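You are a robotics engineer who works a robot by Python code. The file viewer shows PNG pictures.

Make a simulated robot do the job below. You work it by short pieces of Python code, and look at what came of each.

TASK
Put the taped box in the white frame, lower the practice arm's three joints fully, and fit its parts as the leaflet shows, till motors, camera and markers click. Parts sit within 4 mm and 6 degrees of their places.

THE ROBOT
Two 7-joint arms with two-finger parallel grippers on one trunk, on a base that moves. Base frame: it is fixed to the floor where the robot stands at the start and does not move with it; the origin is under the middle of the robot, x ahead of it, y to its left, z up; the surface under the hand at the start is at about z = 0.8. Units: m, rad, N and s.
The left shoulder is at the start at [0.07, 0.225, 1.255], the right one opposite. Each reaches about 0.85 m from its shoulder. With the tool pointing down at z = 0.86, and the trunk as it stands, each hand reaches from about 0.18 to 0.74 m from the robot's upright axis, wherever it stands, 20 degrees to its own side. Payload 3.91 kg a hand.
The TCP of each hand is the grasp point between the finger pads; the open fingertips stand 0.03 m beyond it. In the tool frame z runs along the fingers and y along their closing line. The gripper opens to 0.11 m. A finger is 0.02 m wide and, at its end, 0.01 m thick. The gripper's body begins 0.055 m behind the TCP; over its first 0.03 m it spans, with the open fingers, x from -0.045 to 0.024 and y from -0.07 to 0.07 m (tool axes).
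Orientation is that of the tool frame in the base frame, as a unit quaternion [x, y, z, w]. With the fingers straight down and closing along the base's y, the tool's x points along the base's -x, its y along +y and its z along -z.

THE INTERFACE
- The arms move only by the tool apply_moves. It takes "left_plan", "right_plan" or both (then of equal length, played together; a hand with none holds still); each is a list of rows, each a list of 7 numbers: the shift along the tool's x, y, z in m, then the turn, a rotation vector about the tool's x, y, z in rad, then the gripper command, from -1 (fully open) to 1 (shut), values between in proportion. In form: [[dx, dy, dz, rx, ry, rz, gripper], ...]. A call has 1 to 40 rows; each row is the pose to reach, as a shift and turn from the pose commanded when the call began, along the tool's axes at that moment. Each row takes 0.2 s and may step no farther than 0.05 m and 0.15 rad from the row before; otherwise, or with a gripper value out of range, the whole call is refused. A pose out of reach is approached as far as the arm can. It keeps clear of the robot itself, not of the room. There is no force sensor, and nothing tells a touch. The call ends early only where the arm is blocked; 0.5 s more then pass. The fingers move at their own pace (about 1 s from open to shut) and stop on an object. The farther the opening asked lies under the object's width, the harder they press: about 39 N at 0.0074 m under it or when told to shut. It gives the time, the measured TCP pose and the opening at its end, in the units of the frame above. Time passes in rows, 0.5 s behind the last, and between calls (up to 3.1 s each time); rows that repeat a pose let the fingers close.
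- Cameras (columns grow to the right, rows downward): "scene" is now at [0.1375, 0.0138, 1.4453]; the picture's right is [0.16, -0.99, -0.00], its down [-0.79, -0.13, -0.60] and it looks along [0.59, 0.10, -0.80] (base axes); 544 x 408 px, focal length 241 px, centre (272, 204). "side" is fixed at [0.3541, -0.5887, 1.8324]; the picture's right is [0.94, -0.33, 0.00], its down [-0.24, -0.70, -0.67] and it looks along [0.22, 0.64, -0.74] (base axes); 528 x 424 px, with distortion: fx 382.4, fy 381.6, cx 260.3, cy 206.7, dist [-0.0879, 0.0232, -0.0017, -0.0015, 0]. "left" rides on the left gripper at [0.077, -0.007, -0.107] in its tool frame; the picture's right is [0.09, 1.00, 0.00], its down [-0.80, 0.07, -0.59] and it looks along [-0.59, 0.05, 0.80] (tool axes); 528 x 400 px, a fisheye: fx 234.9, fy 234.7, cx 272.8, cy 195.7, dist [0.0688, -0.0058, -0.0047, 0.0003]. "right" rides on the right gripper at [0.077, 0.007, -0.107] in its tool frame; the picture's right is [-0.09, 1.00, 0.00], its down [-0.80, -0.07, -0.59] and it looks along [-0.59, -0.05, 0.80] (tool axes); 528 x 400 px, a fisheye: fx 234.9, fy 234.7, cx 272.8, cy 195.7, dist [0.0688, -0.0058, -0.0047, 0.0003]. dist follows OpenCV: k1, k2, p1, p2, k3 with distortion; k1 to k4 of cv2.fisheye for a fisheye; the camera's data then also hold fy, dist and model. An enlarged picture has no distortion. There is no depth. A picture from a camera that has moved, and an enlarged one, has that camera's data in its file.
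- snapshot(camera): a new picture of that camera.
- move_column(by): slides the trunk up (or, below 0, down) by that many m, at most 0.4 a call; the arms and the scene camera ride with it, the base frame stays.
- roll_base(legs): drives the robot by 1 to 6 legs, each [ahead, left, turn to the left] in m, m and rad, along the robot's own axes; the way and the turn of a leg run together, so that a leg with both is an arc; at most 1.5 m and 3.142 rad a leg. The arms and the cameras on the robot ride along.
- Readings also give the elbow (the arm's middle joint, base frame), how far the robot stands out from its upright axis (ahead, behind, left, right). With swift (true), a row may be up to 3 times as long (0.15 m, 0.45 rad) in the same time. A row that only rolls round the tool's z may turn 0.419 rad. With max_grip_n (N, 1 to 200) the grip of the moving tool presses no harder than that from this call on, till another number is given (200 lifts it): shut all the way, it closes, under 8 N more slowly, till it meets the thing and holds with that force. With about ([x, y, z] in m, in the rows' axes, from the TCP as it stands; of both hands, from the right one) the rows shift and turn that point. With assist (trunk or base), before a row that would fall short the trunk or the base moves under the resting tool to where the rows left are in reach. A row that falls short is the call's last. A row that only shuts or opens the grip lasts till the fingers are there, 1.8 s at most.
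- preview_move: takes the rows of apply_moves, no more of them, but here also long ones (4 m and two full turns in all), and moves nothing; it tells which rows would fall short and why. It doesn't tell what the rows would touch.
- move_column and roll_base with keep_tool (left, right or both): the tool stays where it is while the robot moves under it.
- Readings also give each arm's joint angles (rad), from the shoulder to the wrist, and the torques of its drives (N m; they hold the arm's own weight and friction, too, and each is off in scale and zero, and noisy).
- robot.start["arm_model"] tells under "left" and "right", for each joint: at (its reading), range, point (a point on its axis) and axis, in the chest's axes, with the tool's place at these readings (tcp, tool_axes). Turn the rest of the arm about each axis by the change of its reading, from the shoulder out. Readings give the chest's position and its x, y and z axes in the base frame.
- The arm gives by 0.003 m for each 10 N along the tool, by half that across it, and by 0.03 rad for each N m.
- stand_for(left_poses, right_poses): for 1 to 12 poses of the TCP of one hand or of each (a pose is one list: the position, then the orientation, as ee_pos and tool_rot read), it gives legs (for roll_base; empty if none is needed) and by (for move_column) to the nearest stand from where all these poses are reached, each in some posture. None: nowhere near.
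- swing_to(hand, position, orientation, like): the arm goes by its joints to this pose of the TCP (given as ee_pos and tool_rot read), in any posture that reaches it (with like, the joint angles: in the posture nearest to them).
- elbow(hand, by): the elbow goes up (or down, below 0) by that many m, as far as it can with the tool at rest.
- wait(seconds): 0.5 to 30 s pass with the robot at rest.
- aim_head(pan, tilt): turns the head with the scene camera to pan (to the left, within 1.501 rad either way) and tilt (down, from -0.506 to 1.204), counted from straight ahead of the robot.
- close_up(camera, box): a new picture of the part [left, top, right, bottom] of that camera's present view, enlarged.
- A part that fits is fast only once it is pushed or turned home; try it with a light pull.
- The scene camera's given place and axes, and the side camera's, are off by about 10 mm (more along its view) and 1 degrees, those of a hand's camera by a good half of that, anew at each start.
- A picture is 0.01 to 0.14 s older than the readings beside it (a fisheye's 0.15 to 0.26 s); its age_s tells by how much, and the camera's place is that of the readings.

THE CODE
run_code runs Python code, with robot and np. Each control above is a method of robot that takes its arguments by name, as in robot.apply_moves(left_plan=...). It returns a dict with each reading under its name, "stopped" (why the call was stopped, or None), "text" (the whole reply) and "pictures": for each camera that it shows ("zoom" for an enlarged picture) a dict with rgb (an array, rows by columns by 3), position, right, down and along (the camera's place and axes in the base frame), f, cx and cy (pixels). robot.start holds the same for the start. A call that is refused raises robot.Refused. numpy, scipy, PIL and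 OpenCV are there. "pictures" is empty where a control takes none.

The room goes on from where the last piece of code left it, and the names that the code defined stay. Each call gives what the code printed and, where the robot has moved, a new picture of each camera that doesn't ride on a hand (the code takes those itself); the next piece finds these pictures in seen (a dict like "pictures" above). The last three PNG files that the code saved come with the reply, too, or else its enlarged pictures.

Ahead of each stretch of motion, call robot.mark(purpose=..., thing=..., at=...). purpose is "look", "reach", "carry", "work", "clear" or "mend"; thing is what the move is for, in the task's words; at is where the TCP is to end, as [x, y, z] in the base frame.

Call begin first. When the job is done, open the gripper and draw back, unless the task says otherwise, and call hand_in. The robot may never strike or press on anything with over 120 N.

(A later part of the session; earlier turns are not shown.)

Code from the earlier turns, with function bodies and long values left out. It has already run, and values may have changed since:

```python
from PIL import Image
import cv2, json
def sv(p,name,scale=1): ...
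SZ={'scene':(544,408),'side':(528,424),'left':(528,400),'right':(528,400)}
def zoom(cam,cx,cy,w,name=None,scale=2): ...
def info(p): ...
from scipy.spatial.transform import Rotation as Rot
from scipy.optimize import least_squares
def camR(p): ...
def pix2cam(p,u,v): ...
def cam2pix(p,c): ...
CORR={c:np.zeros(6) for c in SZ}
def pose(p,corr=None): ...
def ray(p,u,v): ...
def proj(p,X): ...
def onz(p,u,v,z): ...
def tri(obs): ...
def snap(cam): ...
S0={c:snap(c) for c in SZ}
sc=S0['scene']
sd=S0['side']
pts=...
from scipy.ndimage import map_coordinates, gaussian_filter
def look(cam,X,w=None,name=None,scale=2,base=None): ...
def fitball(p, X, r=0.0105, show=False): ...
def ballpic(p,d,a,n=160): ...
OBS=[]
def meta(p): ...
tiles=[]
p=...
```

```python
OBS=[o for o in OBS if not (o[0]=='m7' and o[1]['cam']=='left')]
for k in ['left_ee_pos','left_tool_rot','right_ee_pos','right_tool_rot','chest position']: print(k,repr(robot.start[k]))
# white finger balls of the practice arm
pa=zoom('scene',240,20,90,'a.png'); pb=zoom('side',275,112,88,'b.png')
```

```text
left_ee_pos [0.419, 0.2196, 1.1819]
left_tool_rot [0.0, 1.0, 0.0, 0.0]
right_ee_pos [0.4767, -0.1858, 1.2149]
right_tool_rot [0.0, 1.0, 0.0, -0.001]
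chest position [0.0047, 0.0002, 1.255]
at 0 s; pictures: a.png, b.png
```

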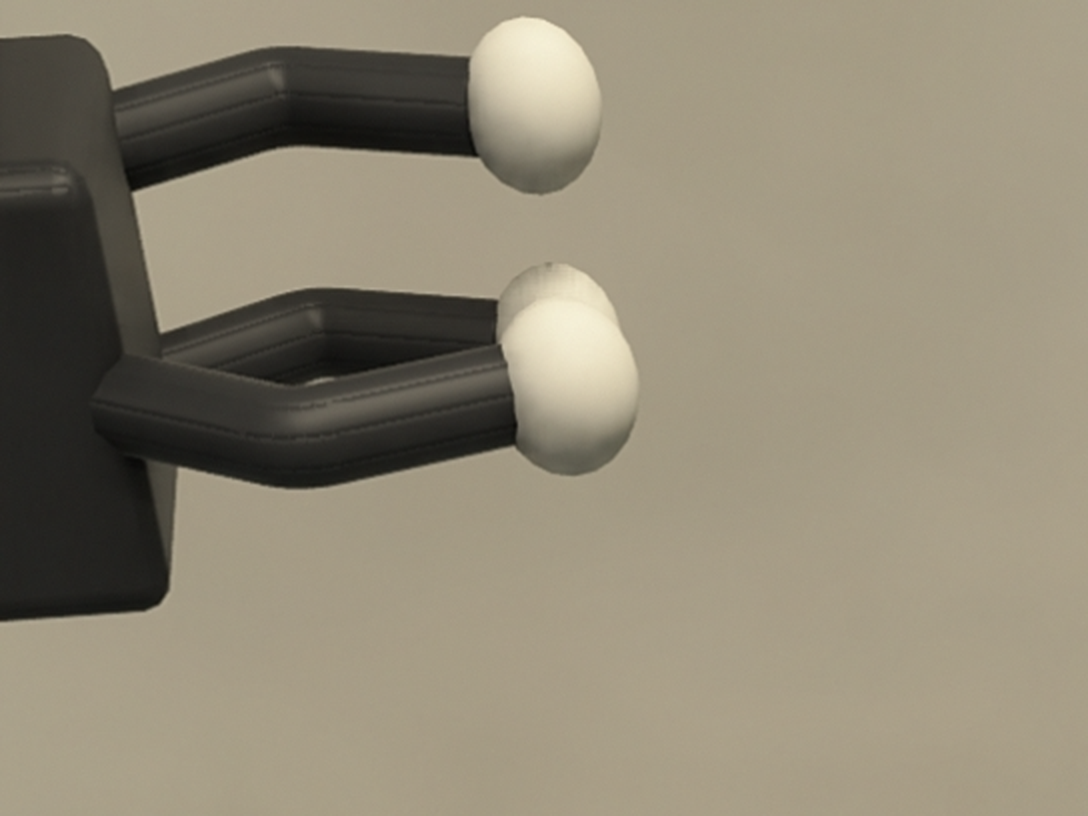

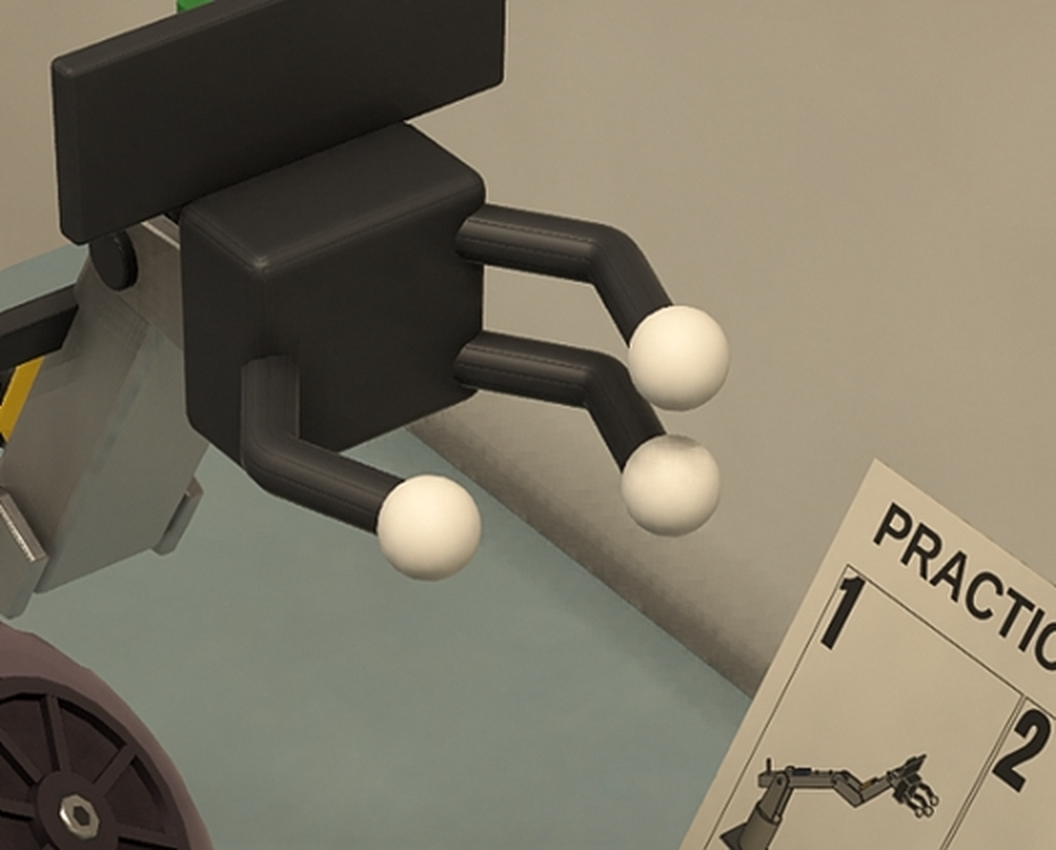

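```python
def addobs(name,p,u,v,s=2): OBS.append((name,meta(p),pix2cam(p,u/s,v/s),None))
addobs('w1',pa,535,105); addobs('w2',pa,571.5,386); addobs('w1',pb,680,357.5); addobs('w2',pb,429,527)
def BA(OBS,verbose=True,extra=None):
    names=sorted(set(o[0] for o in OBS)); cams=list(SZ)
    X0=[]
    for n in names:
        A=np.zeros((3,3));b=np.zeros(3)
        for o in OBS:
            if o[0]==n:
                t,R=pose(o[1]); d=R@o[2]; M=np.eye(3)-np.outer(d,d);A+=M;b+=M@t
        X0.append(np.linalg.solve(A,b))
    x0=np.concatenate([np.concatenate([CORR[c] for c in cams]),np.ravel(X0),[0.82,0.0108]])
    sig={'scene':[.006,.006,.012,.012,.012,.012],'side':[.006,.006,.012,.012,.012,.012],'left':[.003,.003,.006,.007,.007,.007],'right':[.003,.003,.006,.007,.007,.007]}
    def f(x,out=False):
        C={c:x[6*i:6*i+6] for i,c in enumerate(cams)}; P={n:x[24+3*i:27+3*i] for i,n in enumerate(names)}
        r=[];rep=[]
        for n,p,d,a in OBS:
            t,R=pose(p,C[p['cam']]); c=R.T@(P[n]-t); L=np.linalg.norm(c); e=(c/L-d)*L
            r+=list(e/0.0003)
            if a: r.append((np.sin(a)*L-x[-1])/0.00008)
            rep.append((n,p['cam'],round(np.linalg.norm(e)*1000,2)))
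        for c in cams: r+=list(C[c]/sig[c])
        for n in names:
            if n[0]=='m': r.append((P[n][2]-x[-2])/0.0002)
        if out: return C,P,rep
        return np.array(r)
    s=least_squares(f,x0,x_scale=0.001)
    C,P,rep=f(s.x,True)
    if verbose:
        print(rep); print('z,r',s.x[-2:])
        for c in C: print(c,C[c])
        for n in P: print(n,P[n])
    return C,P
C,P=BA(OBS)
CORR.update(C)
fl=zoom('right',272,190,260,'a.png'); fl2=zoom('left',272,190,260,'b.png')
```

```text
[('m1', 'scene', np.float64(0.13)), ('m1', 'side', np.float64(0.07)), ('m1', 'left', np.float64(0.01)), ('m1', 'right', np.float64(0.09)), ('m2', 'scene', np.float64(0.03)), ('m2', 'left', np.float64(0.03)), ('m2', 'right', np.float64(0.07)), ('m3', 'scene', np.float64(0.01)), ('m3', 'side', np.float64(0.03)), ('m3', 'left', np.float64(0.05)), ('m3', 'right', np.float64(0.06)), ('m4', 'scene', np.float64(0.02)), ('m4', 'side', np.float64(0.05)), ('m4', 'left', np.float64(0.12)), ('m4', 'right', np.float64(0.09)), ('m5', 'scene', np.float64(0.03)), ('m5', 'side', np.float64(0.07)), ('m5', 'left', np.float64(0.04)), ('m5', 'right', np.float64(0.05)), ('m6', 'scene', np.float64(0.03)), ('m6', 'side', np.float64(0.04)), ('m6', 'left', np.float64(0.09)), ('m6', 'right', np.float64(0.13)), ('m7', 'scene', np.float64(0.09)), ('m7', 'side', np.float64(0.02)), ('m7', 'right', np.float64(0.1)), ('m8', 'scene', np.float64(0.04)), ('m8', 'side', np.float64(0.04)), ('w1', 'scene', np.float64(0.07)), ('w2', 'scene', np.float64(0.13)), ('w1', 'side', np.float64(0.07)), ('w2', 'side', np.float64(0.13))]
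z,r [0.8141 0.0108]
scene [ 0.0032 -0.0017 -0.0066 -0.0192 -0.0133  0.006 ]
side [-0.002   0.0048 -0.0064 -0.0021 -0.0023  0.0036]
left [-0.0003 -0.0003 -0.0049  0.0009 -0.0025  0.0001]
right [0.0022 0.0006 0.0061 0.0027 0.0019 0.0018]
m1 [0.3902 0.1798 0.814 ]
m2 [0.4701 0.3064 0.8141]
m3 [ 0.5746 -0.0584  0.8141]
m4 [ 0.5329 -0.0966  0.8141]
m5 [ 0.4896 -0.1241  0.8141]
m6 [ 0.6631 -0.1459  0.8141]
m7 [ 0.6129 -0.2758  0.8141]
m8 [ 1.0319 -0.155   0.8141]
w1 [0.6863 0.1673 1.2966]
w2 [0.6229 0.1481 1.281 ]
at 0 s; pictures: a.png, b.png
```

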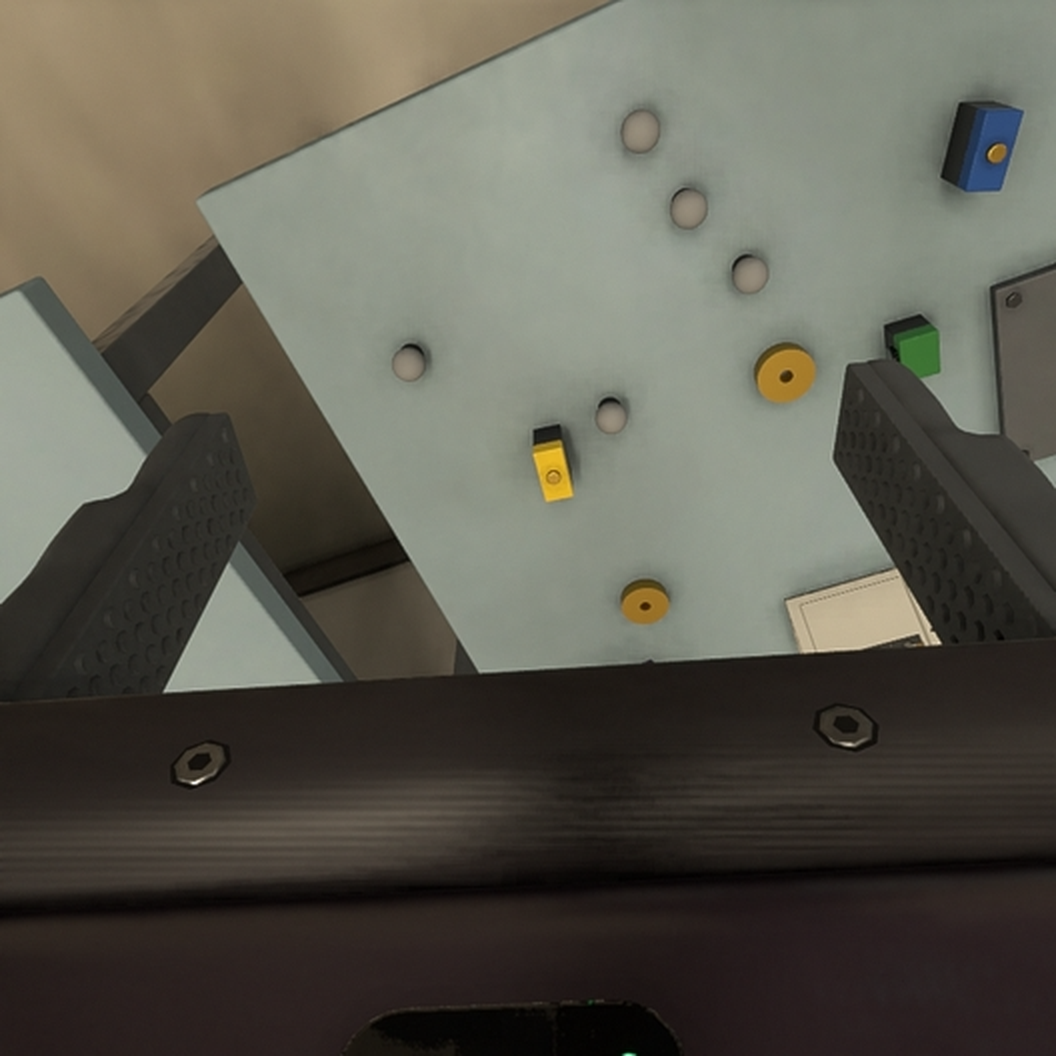

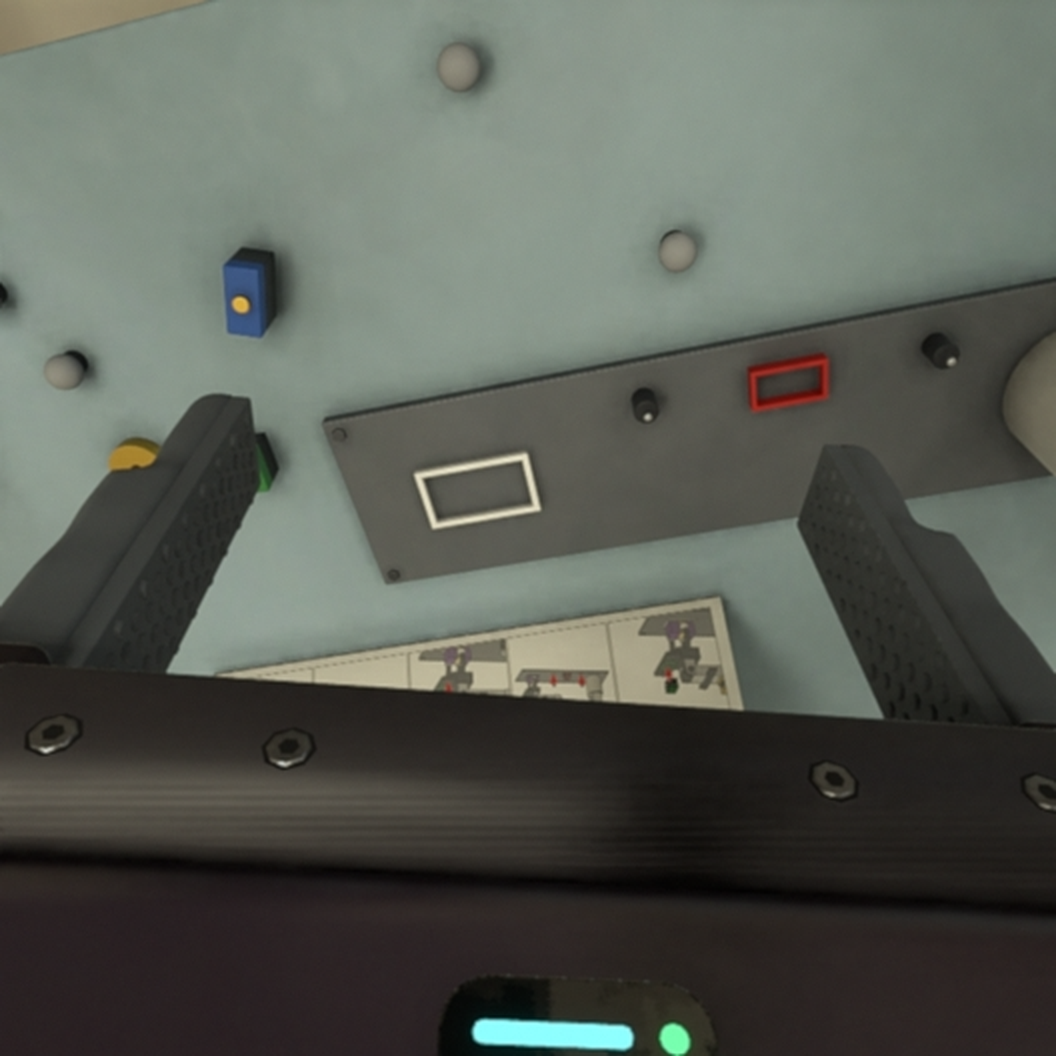

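```python
ST=robot.start
def tool(h,st=None):
    st=st or ST
    return np.array(st[h+'_ee_pos']),Rot.from_quat(st[h+'_tool_rot']).as_matrix()
def mark_pts(p,Xs,scale=2,col=(255,0,0),im=None):
    if im is None: im=np.array(Image.fromarray(p['rgb']).resize((p['rgb'].shape[1]*scale,p['rgb'].shape[0]*scale),Image.LANCZOS))
    for X in Xs:
        u,v=proj(p,X)*scale
        if abs(u)<1e4 and abs(v)<1e4: cv2.circle(im,(int(round(u-.5)),int(round(v-.5))),2,col,-1)
    return im
FT={}
rows=[]
for h in ['left','right']:
    t,R=tool(h); row=[]
    for cam in [h,'scene']:
        for sy in (-1,1):
            Xs=[t+R@np.array([sx*0.01,sy*0.055,0.03]) for sx in(1,-1)]
            p=look(cam,np.mean(Xs,0),w=60 if cam!='scene' else 60,base=S0[cam])
            im=mark_pts(p,Xs,1); u,v=proj(p,np.mean(Xs,0)); u=int(np.clip(u-150,0,im.shape[1]-300));v=int(np.clip(v-200,0,im.shape[0]-400))
            FT[h,cam,sy]=(p,u,v); row.append(im[v:v+400,u:u+300])
    rows.append(np.hstack(row))
Image.fromarray(np.vstack(rows)).save('a.png')
```

```text
at 0 s; pictures: a.png
```

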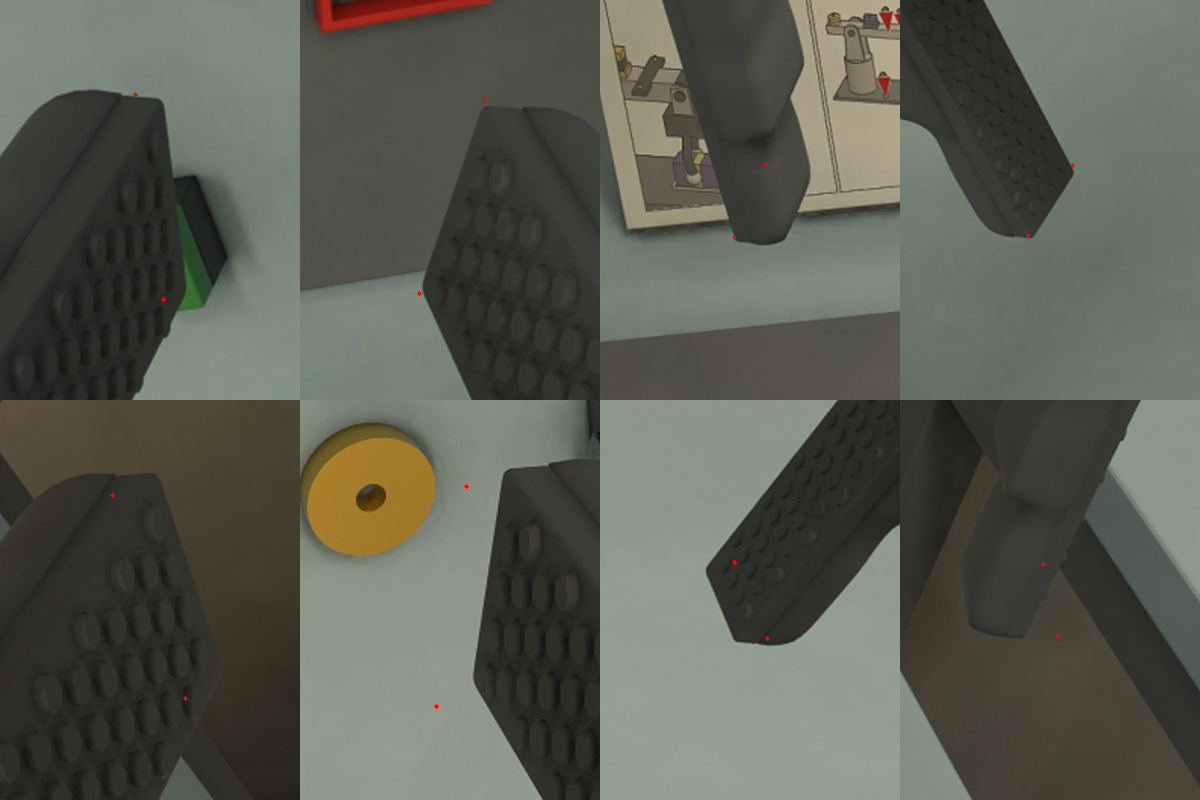

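```python
FO=[]
def addft(h,cam,sy,sx,u,v):
    p,u0,v0=FT[h,cam,sy]; FO.append((h,meta(p),pix2cam(p,u+u0+.5,v+v0+.5),sx,sy))
addft('left','left',-1,1,163,101);addft('left','left',-1,-1,186,289);addft('left','left',1,1,183,107);addft('left','left',1,-1,122,288)
addft('left','scene',-1,1,135,241);addft('left','scene',1,1,131,238);addft('left','scene',1,-1,175,173)
addft('right','right',-1,1,159,74);addft('right','right',-1,-1,221,268);addft('right','right',1,1,204,69);addft('right','right',1,-1,173,279)
addft('right','scene',-1,1,136,241);addft('right','scene',-1,-1,106,170);addft('right','scene',1,1,123,238)
def BA2(OBS):
    names=sorted(set(o[0] for o in OBS)); cams=list(SZ)
    x0=np.concatenate([np.concatenate([CORR[c] for c in cams]),np.ravel([P[n] for n in names]),np.zeros(12),[0.01,0.055,0.03,0.82,0.0108]])
    sig={'scene':[.006,.006,.012,.012,.012,.012],'side':[.006,.006,.012,.012,.012,.012],'left':[.003,.003,.006,.007,.007,.007],'right':[.003,.003,.006,.007,.007,.007]}
    def f(x,out=False):
        C={c:x[6*i:6*i+6] for i,c in enumerate(cams)}; Q={n:x[24+3*i:27+3*i] for i,n in enumerate(names)}
        N={'left':x[-17:-11],'right':x[-11:-5]}; g=x[-5:-2]
        r=[];rep=[]
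        for n,p,d,a in OBS:
            t,R=pose(p,C[p['cam']]); c=R.T@(Q[n]-t); L=np.linalg.norm(c); e=(c/L-d)*L
            r+=list(e/0.00015)
            if a: r.append((np.sin(a)*L-x[-1])/0.00008)
        for h,p,d,sx,sy in FO:
            tt,RR=tool(h,robot.start); X=tt+N[h][:3]+Rot.from_rotvec(N[h][3:]).as_matrix()@RR@(g*[sx,sy,1])
            t,R=pose(p,C[p['cam']]); c=R.T@(X-t); L=np.linalg.norm(c); e=(c/L-d)*L
            r+=list(e/0.0003); rep.append((h,p['cam'],float(round(np.linalg.norm(e)*1000,2))))
        for c in cams: r+=list(C[c]/sig[c])
        for h in N: r+=list(N[h]/[.001,.001,.001,.003,.003,.003])
        r+=list((g-[.01,.055,.03])/[.0005,.0005,.0003])
        for n in names:
            if n[0]=='m': r.append((Q[n][2]-x[-2])/0.0001)
        if out: return C,Q,rep,N
        return np.array(r)
    s=least_squares(f,x0,x_scale=0.001)
    C,Q,rep,N=f(s.x,True); print(rep,N,s.x[-5:],s.cost)
    for c in C: print(c,C[c])
    for n in Q: print(n,Q[n])
    return C,Q,N
C,P,N0=BA2(OBS); CORR.update(C)
```

```text
[('left', 'left', 0.08), ('left', 'left', 0.13), ('left', 'left', 0.02), ('left', 'left', 0.08), ('left', 'scene', 0.05), ('left', 'scene', 0.13), ('left', 'scene', 0.24), ('right', 'right', 0.17), ('right', 'right', 0.07), ('right', 'right', 0.08), ('right', 'right', 0.03), ('right', 'scene', 0.16), ('right', 'scene', 0.19), ('right', 'scene', 0.28)] {'left': array([ 0.    , -0.0003, -0.0009,  0.    ,  0.0002, -0.0012]), 'right': array([-0.0002,  0.001 ,  0.0005, -0.0005,  0.    , -0.0012])} [0.0095 0.0556 0.03   0.8158 0.0109] 15.458222310541336
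scene [ 0.0066 -0.0015 -0.0112 -0.019  -0.0158  0.0043]
side [-0.0007  0.0062 -0.0128 -0.0009 -0.004   0.0017]
left [-0.002  -0.0002 -0.009   0.0009 -0.0009 -0.0017]
right [-0.0002  0.0034  0.0034  0.0057  0.0024 -0.0009]
m1 [0.3882 0.178  0.8158]
m2 [0.4681 0.3051 0.8158]
m3 [ 0.5738 -0.0605  0.8158]
m4 [ 0.532  -0.099   0.8157]
m5 [ 0.4887 -0.1266  0.8158]
m6 [ 0.6628 -0.1481  0.8158]
m7 [ 0.6128 -0.2785  0.8158]
m8 [ 1.0327 -0.1561  0.8158]
w1 [0.685  0.1656 1.3   ]
w2 [0.6215 0.1461 1.2843]
at 0 s; pictures: none, as the robot has not moved
```

```python
pA=zoom('left',257,178,60,'a.png'); pB=zoom('scene',244,187,90,'b.png'); pC=zoom('side',392,272,88,'c.png')
pD=zoom('scene',335,145,80)
```

```text
at 0 s; pictures: a.png, b.png, c.png
```

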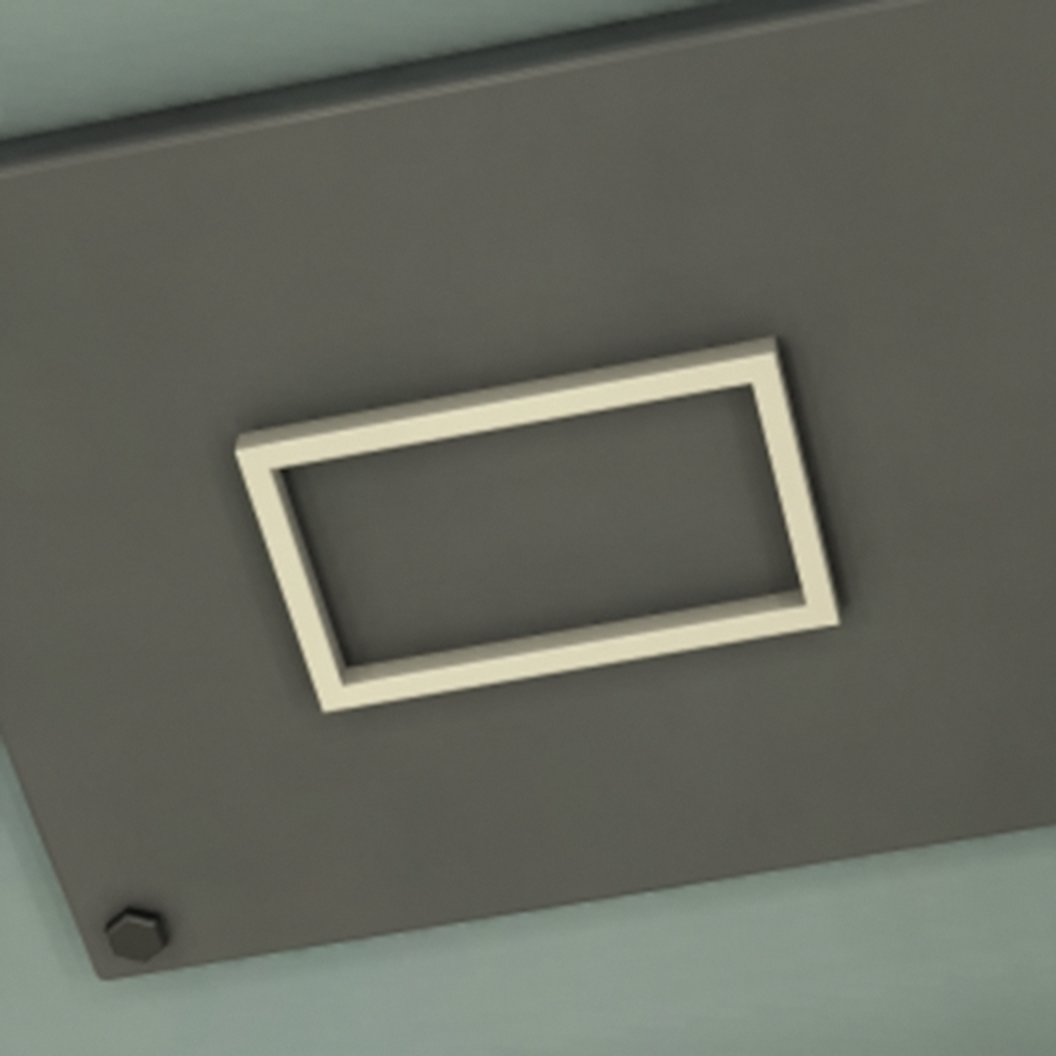

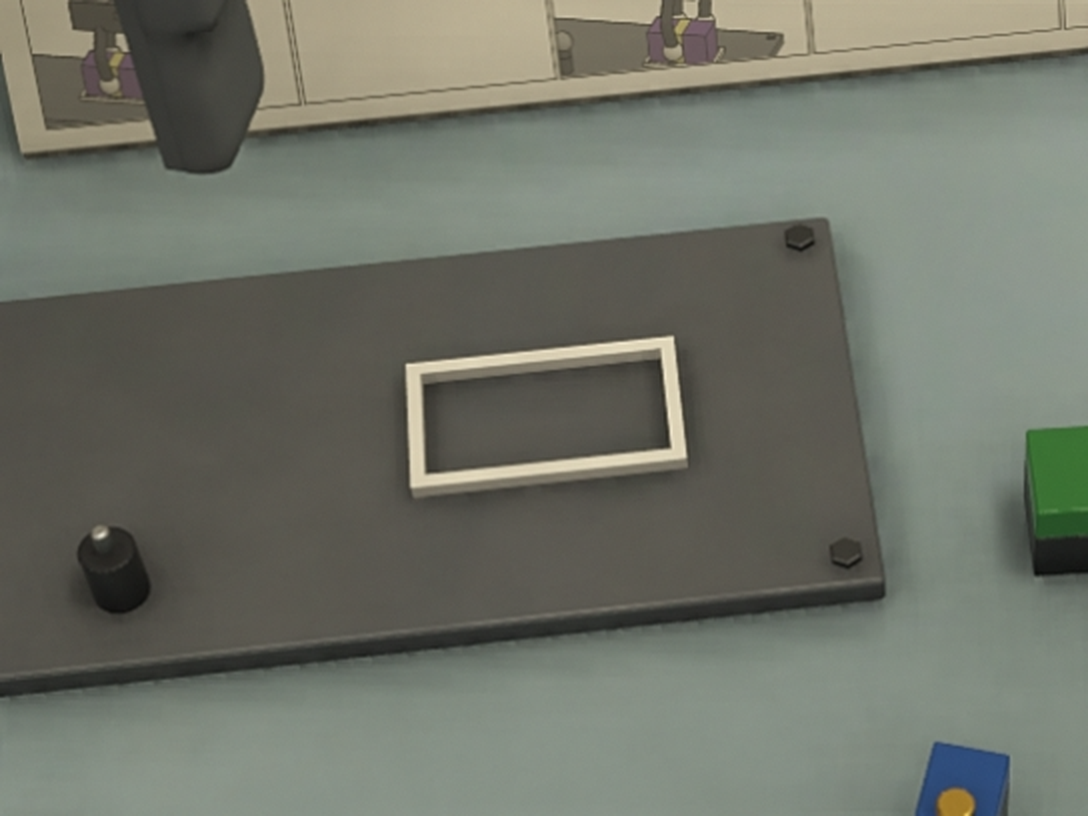

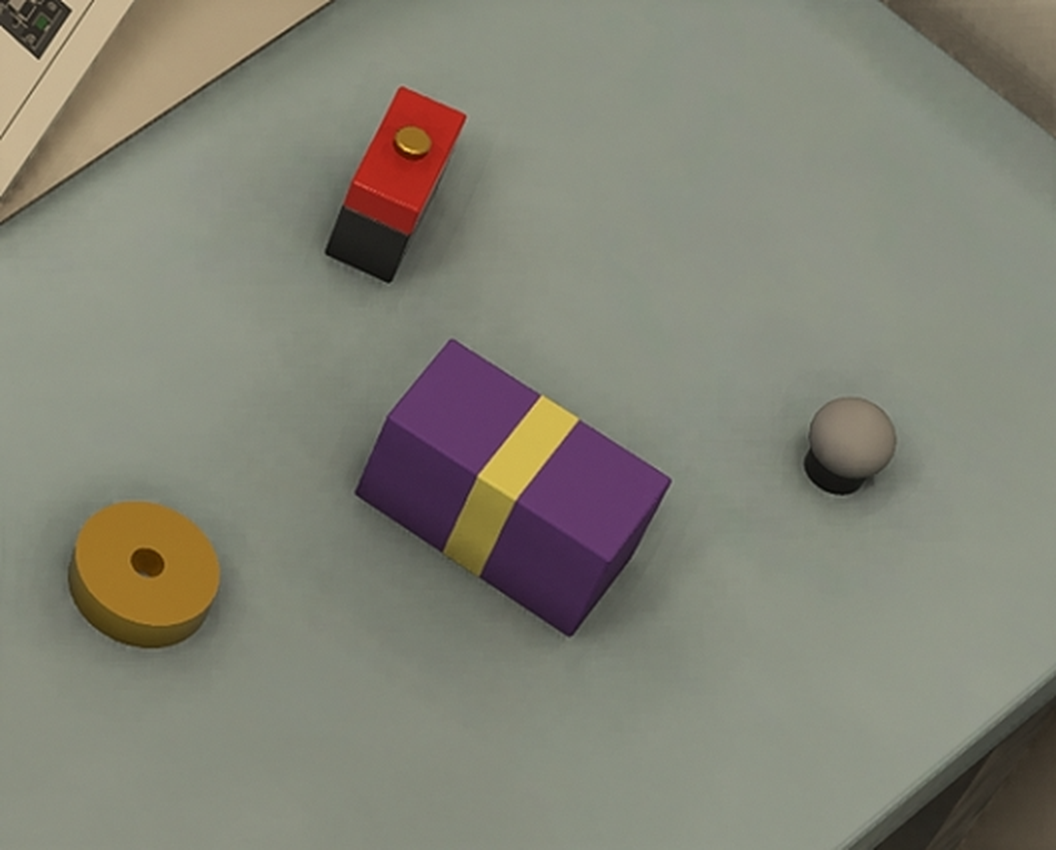

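```python
def T(*o,s=2,name=''):
    X,e=tri([(p,u/s,v/s) for p,u,v in o]); print(name,X,e); return X
# white frame inner top corners: near-left, near-right, far-right, far-left (seen from robot)
WF=[T((pA,752,384),(pB,426,474)),T((pA,271,471),(pB,671,448)),T((pA,343,685),(pB,660,349)),T((pA,805,603),(pB,421,374))]
def rect(Q):
    Q=np.array(Q); c=Q.mean(0); a=(Q[1]-Q[0]+Q[2]-Q[3])/2; b=(Q[3]-Q[0]+Q[2]-Q[1])/2
    print('centre',c,'a',np.linalg.norm(a).round(4),np.degrees(np.arctan2(a[1],a[0])).round(2),'b',np.linalg.norm(b).round(4),np.degrees(np.arctan2(b[1],b[0])).round(2)); return c
WFc=rect(WF)
T((pA,346,667),(pB,659,359),name='frame floor')
T((pA,135,938),(pB,799,235),name='bolt')
BX=[T((pC,388,416),(pD,611,347)),T((pC,609,562),(pD,816,297)),T((pC,672,481),(pD,760,229)),T((pC,451,338),(pD,560,277))]
BXc=rect(BX)
T((pC,355,493),(pD,586,454),name='box bottom');T((pC,571,636),(pD,782,403),name='box bottom')
RM=[T((pC,355,182),(pD,358,264)),T((pC,416,208),(pD,414,241)),T((pC,467,116),(pD,335,169)),T((pC,401,86),(pD,282,190))]
RMc=rect(RM)
T((pC,326,253),(pD,345,354),name='red bottom');T((pC,413,140),(pD,349,205),name='red knob')
D2=T((pC,147,562),(pD,612,592),name='disc2 top')
pE=zoom('scene',300,205,80); pF=zoom('right',360,125,90,'a.png'); pG=zoom('scene',355,210,90); pH=zoom('right',285,175,60,'b.png'); pI=zoom('left',360,148,70,'c.png')
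```

```text
[0.6121 0.2282 0.8141] [0.21, 0.21]
 [0.6317 0.1615 0.8148] [0.03, 0.03]
 [0.6676 0.1724 0.8146] [0.03, 0.03]
 [0.6472 0.2388 0.8148] [0.14, 0.14]
centre [0.6396 0.2002 0.8146] a 0.0694 -73.29 b 0.0371 16.88
frame floor [0.6661 0.1726 0.8118] [0.1, 0.1]
bolt [0.7193 0.1411 0.8129] [0.13, 0.13]
 [ 0.905  -0.1193  0.8388] [0.39, 0.39]
 [ 0.9356 -0.177   0.8389] [0.34, 0.34]
 [ 0.9646 -0.1617  0.839 ] [0.06, 0.06]
 [ 0.9331 -0.1042  0.8399] [0.05, 0.05]
centre [ 0.9346 -0.1405  0.8391] a 0.0654 -61.66 b 0.0323 28.01
box bottom [ 0.9043 -0.1199  0.8007] [0.1, 0.1]
box bottom [ 0.9359 -0.1769  0.8003] [0.02, 0.02]
 [ 0.9395 -0.047   0.833 ] [0.2, 0.2]
 [ 0.9488 -0.0623  0.8361] [0.48, 0.48]
 [ 0.9807 -0.038   0.8345] [0.07, 0.07]
 [ 0.9685 -0.0228  0.8345] [0.09, 0.09]
centre [ 0.9594 -0.0425  0.8345] a 0.0187 -54.85 b 0.0389 38.48
red bottom [ 0.9378 -0.0481  0.801 ] [0.05, 0.05]
red knob [ 0.9593 -0.0426  0.8383] [0.13, 0.13]
disc2 top [ 0.8349 -0.1254  0.8119] [0.0, 0.0]
at 0 s; pictures: a.png, b.png, c.png
```

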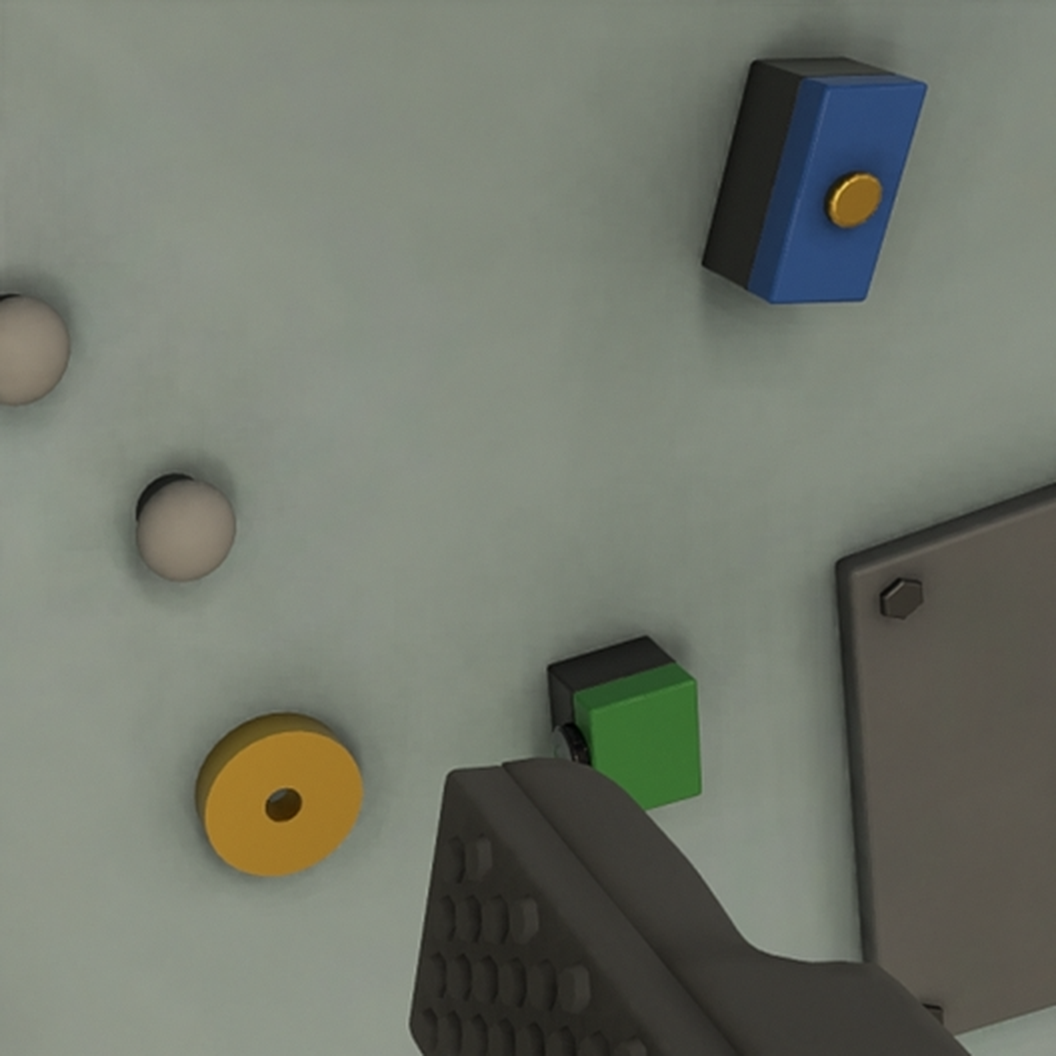

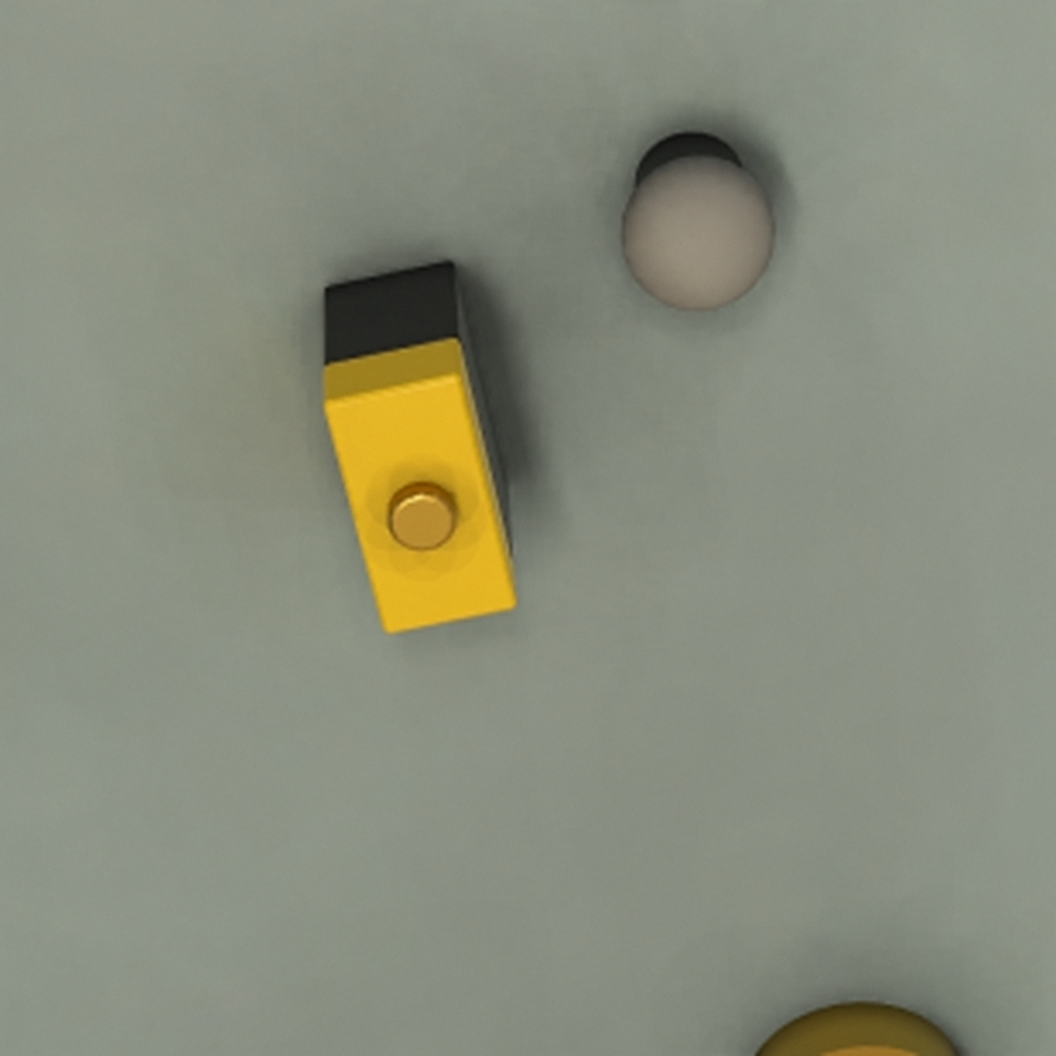

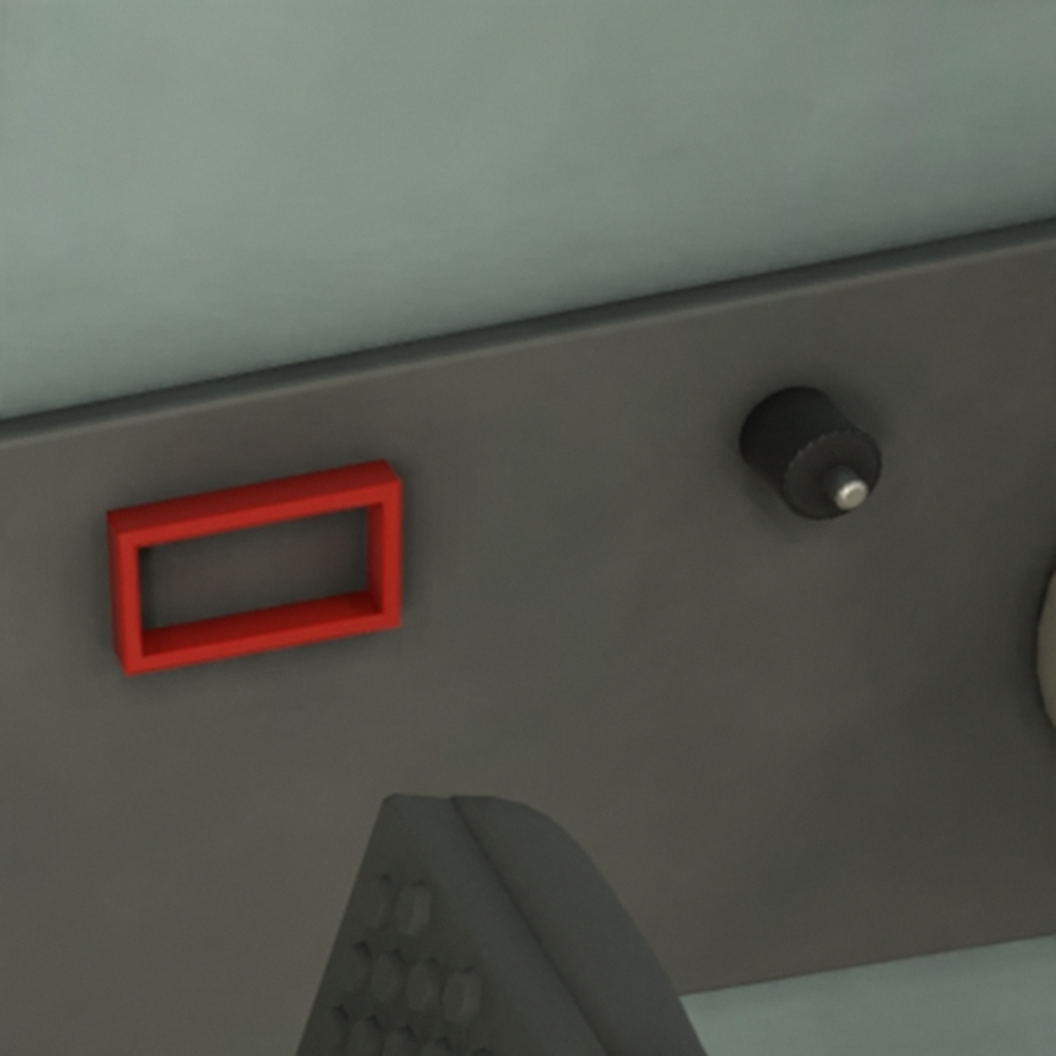

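```python
print('blue');BM=[T((pF,926,84),(pE,186,687)),T((pF,824,82),(pE,272,699)),T((pF,772,303),(pE,308,555)),T((pF,865,301),(pE,224,541))]
BMc=rect(BM); T((pF,856,200),(pE,246,609),name='knob'); T((pF,752,60),(pE,269,778),name='bottom')
print('green');GC=[T((pF,696,681),(pE,337,283)),T((pF,592,709),(pE,434,277)),onz(pE,421/2,182/2,0.8265),T((pF,701,793),(pE,327,188))]
T((pF,548,665),(pE,429,346),name='bottom')
GC[2]=onz(pE,421/2,182/2,GC[0][2]); GCc=rect(GC)
D1=T((pF,283,804),(pE,696,269),name='disc1')
print('disc dia',np.linalg.norm(onz(pE,619/2,272/2,D1[2])-onz(pE,774/2,274/2,D1[2])),'hole',np.linalg.norm(onz(pE,679/2,269/2,D1[2])-onz(pE,715/2,269/2,D1[2])))
print('yellow');YM=[T((pH,460,375),(pG,591,163)),T((pH,326,402),(pG,665,163)),T((pH,387,634),(pG,637,53)),T((pH,517,606),(pG,568,52))]
YMc=rect(YM); T((pH,422,521),(pG,619,98),name='knob')
pJ=zoom('scene',180,203,90,'a.png'); pK=zoom('scene',110,165,130); pL=zoom('left',430,180,160); pM=zoom('left',305,154,50,'b.png')
```

```text
blue
 [0.493 0.072 0.835] [0.01, 0.01]
 [0.4913 0.0523 0.8365] [0.9, 0.9]
 [0.5307 0.0506 0.836 ] [0.15, 0.15]
 [0.5323 0.0699 0.8348] [0.19, 0.19]
centre [0.5118 0.0612 0.8356] a 0.0197 -94.74 b 0.0394 -2.79
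knob [0.5121 0.0616 0.8393] [0.22, 0.22]
bottom [0.4918 0.0529 0.8011] [0.36, 0.36]
green
 [0.6143 0.0552 0.8279] [0.08, 0.08]
 [0.6185 0.0322 0.8293] [0.04, 0.04]
 [0.6418 0.0614 0.8293] [0.14, 0.14]
bottom [0.6188 0.032  0.8009] [0.1, 0.1]
centre [0.6308 0.047  0.8286] a 0.0234 -76.38 b 0.0295 12.72
disc1 [ 0.6446 -0.031   0.8115] [0.28, 0.28]
disc dia 0.03824032864336714 hole 0.008900343586351315
yellow
 [ 0.6731 -0.183   0.8332] [0.08, 0.08]
 [ 0.6746 -0.2021  0.8351] [0.03, 0.03]
 [ 0.7137 -0.1965  0.8353] [0.03, 0.03]
 [ 0.7098 -0.1773  0.8365] [0.08, 0.08]
centre [ 0.6928 -0.1897  0.835 ] a 0.0194 -82.06 b 0.0384 8.52
knob [ 0.6933 -0.1899  0.8383] [0.07, 0.07]
at 0 s; pictures: a.png, b.png
```

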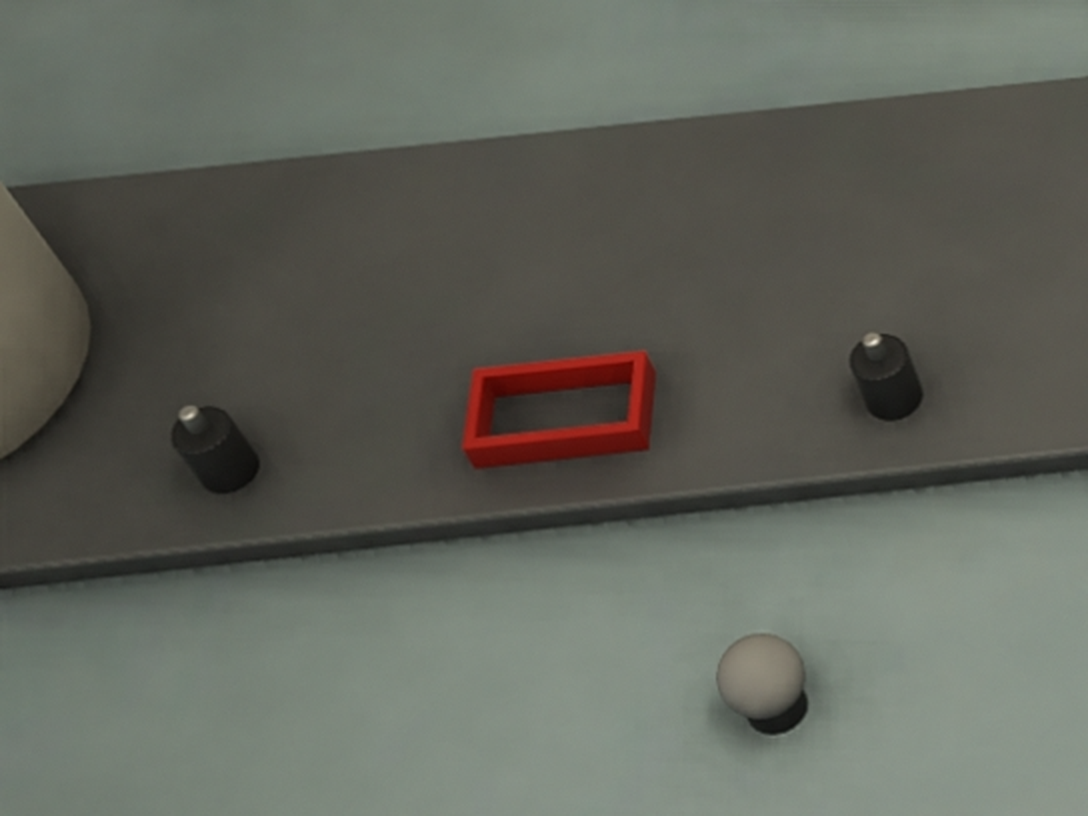

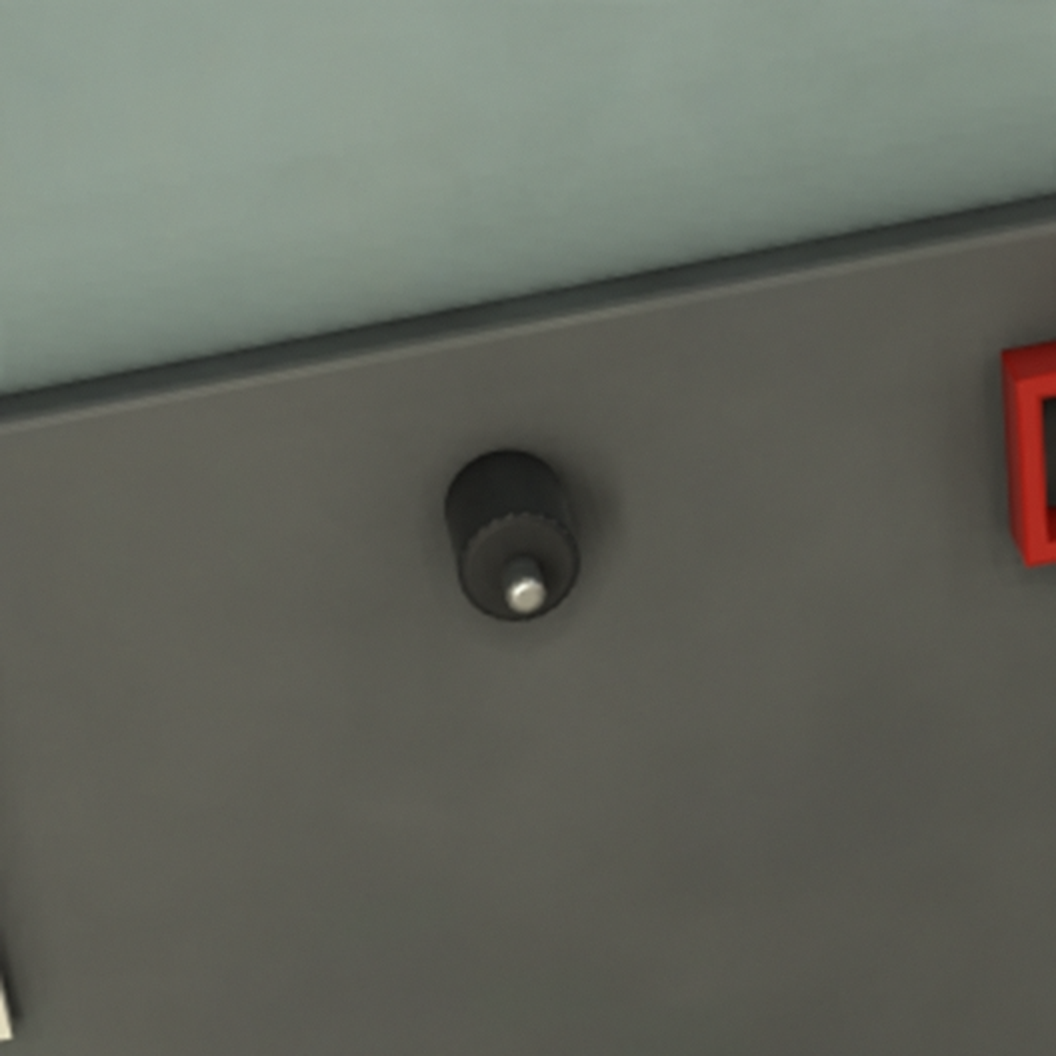

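```python
print('red frame');RF=[T((pI,384,501),(pJ,475,437)),T((pI,137,547),(pJ,629,422)),T((pI,142,655),(pJ,635,361)),T((pI,385,612),(pJ,483,378))]
RFc=rect(RF)
P1=T((pI,851,494),(pJ,189,413),name='pin1 top');T((pI,831,474),(pJ,199,432),name='post1 top')
P2=T((pM,526,595),(pJ,872,340),name='pin2 top');T((pM,520,566),(pJ,879,359),name='post2 top')
J1n=T((pK,322,358),(pL,638,616),name='shoulder cap near')
T((pK,93,315),(pL,845,647),name='tail pin top');T((pK,218,364),(pL,722,617),name='tail pin base')
T((pK,438,25),(pL,560,903),name='pin a top')
T((pK,299,207),(pL,676,741),name='blue frame top near-left')
T((pK,335,224),(pL,641,728),name='blue frame bottom near-left')
T((pK,181,440),(pL,748,553),name='tail end top');T((pK,280,485),(pL,652,530),name='tail end bottom')
for n,uv in {'table near right':(429,250),'table far right':(351,110),'table far left':(62,133),'front edge':(0,305),'leaflet bl':(199,166),'leaflet br':(310,155),'t2 corner':(474,238),'t2 far':(378,96)}.items(): print(n,onz(sc,*uv,0.8005))
X,e=tri([(sc,309,67),(sd,396,181)]);print('leaflet tr',X,e)
X,e=tri([(sc,183,76),(sd,305,116)]);print('leaflet tl',X,e)
pN=zoom('side',235,100,150)
pO=zoom('scene',200,45,120)
T((pN,566,416),(pO,279,322),name='wrist cap near')
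```

```text
red frame
 [0.5246 0.4054 0.821 ] [0.2, 0.2]
 [0.5372 0.367  0.819 ] [0.09, 0.09]
 [0.5565 0.3725 0.8199] [0.14, 0.14]
 [0.5454 0.4127 0.8184] [0.11, 0.11]
centre [0.5409 0.3894 0.8196] a 0.0411 -73.27 b 0.0211 17.8
pin1 top [0.5101 0.4735 0.8374] [0.03, 0.03]
post1 top [0.5102 0.4742 0.8286] [0.33, 0.33]
pin2 top [0.5621 0.302  0.8367] [0.02, 0.02]
post2 top [0.5625 0.3023 0.8277] [0.05, 0.05]
shoulder cap near [0.4977 0.5643 1.0291] [0.05, 0.05]
tail pin top [0.503  0.6462 1.0307] [0.13, 0.13]
tail pin base [0.5069 0.6219 1.0097] [0.23, 0.23]
pin a top [0.5491 0.4993 1.1173] [0.16, 0.16]
blue frame top near-left [0.5193 0.5568 1.0707] [0.27, 0.27]
blue frame bottom near-left [0.5183 0.5474 1.0664] [0.29, 0.29]
tail end top [0.4885 0.6359 0.9914] [0.07, 0.07]
tail end bottom [0.4943 0.6233 0.9662] [0.03, 0.03]
table near right [ 0.5031 -0.3843  0.8005]
table far right [ 1.1767 -0.1759  0.8005]
table far left [0.826  1.058  0.8005]
front edge [0.1627 0.7437 0.8005]
leaflet bl [0.7263 0.3985 0.8005]
leaflet br [ 0.8496 -0.0125  0.8005]
t2 corner [ 0.5651 -0.5239  0.8005]
t2 far [ 1.3135 -0.3075  0.8005]
leaflet tr [0.9866 0.0311 1.0645] [0.36, 0.36]
leaflet tl [0.8676 0.4292 1.0635] [2.79, 2.79]
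wrist cap near [0.5897 0.269  1.2839] [0.57, 0.57]
at 0 s; pictures: 076_zoom.png, 077_zoom.png
```

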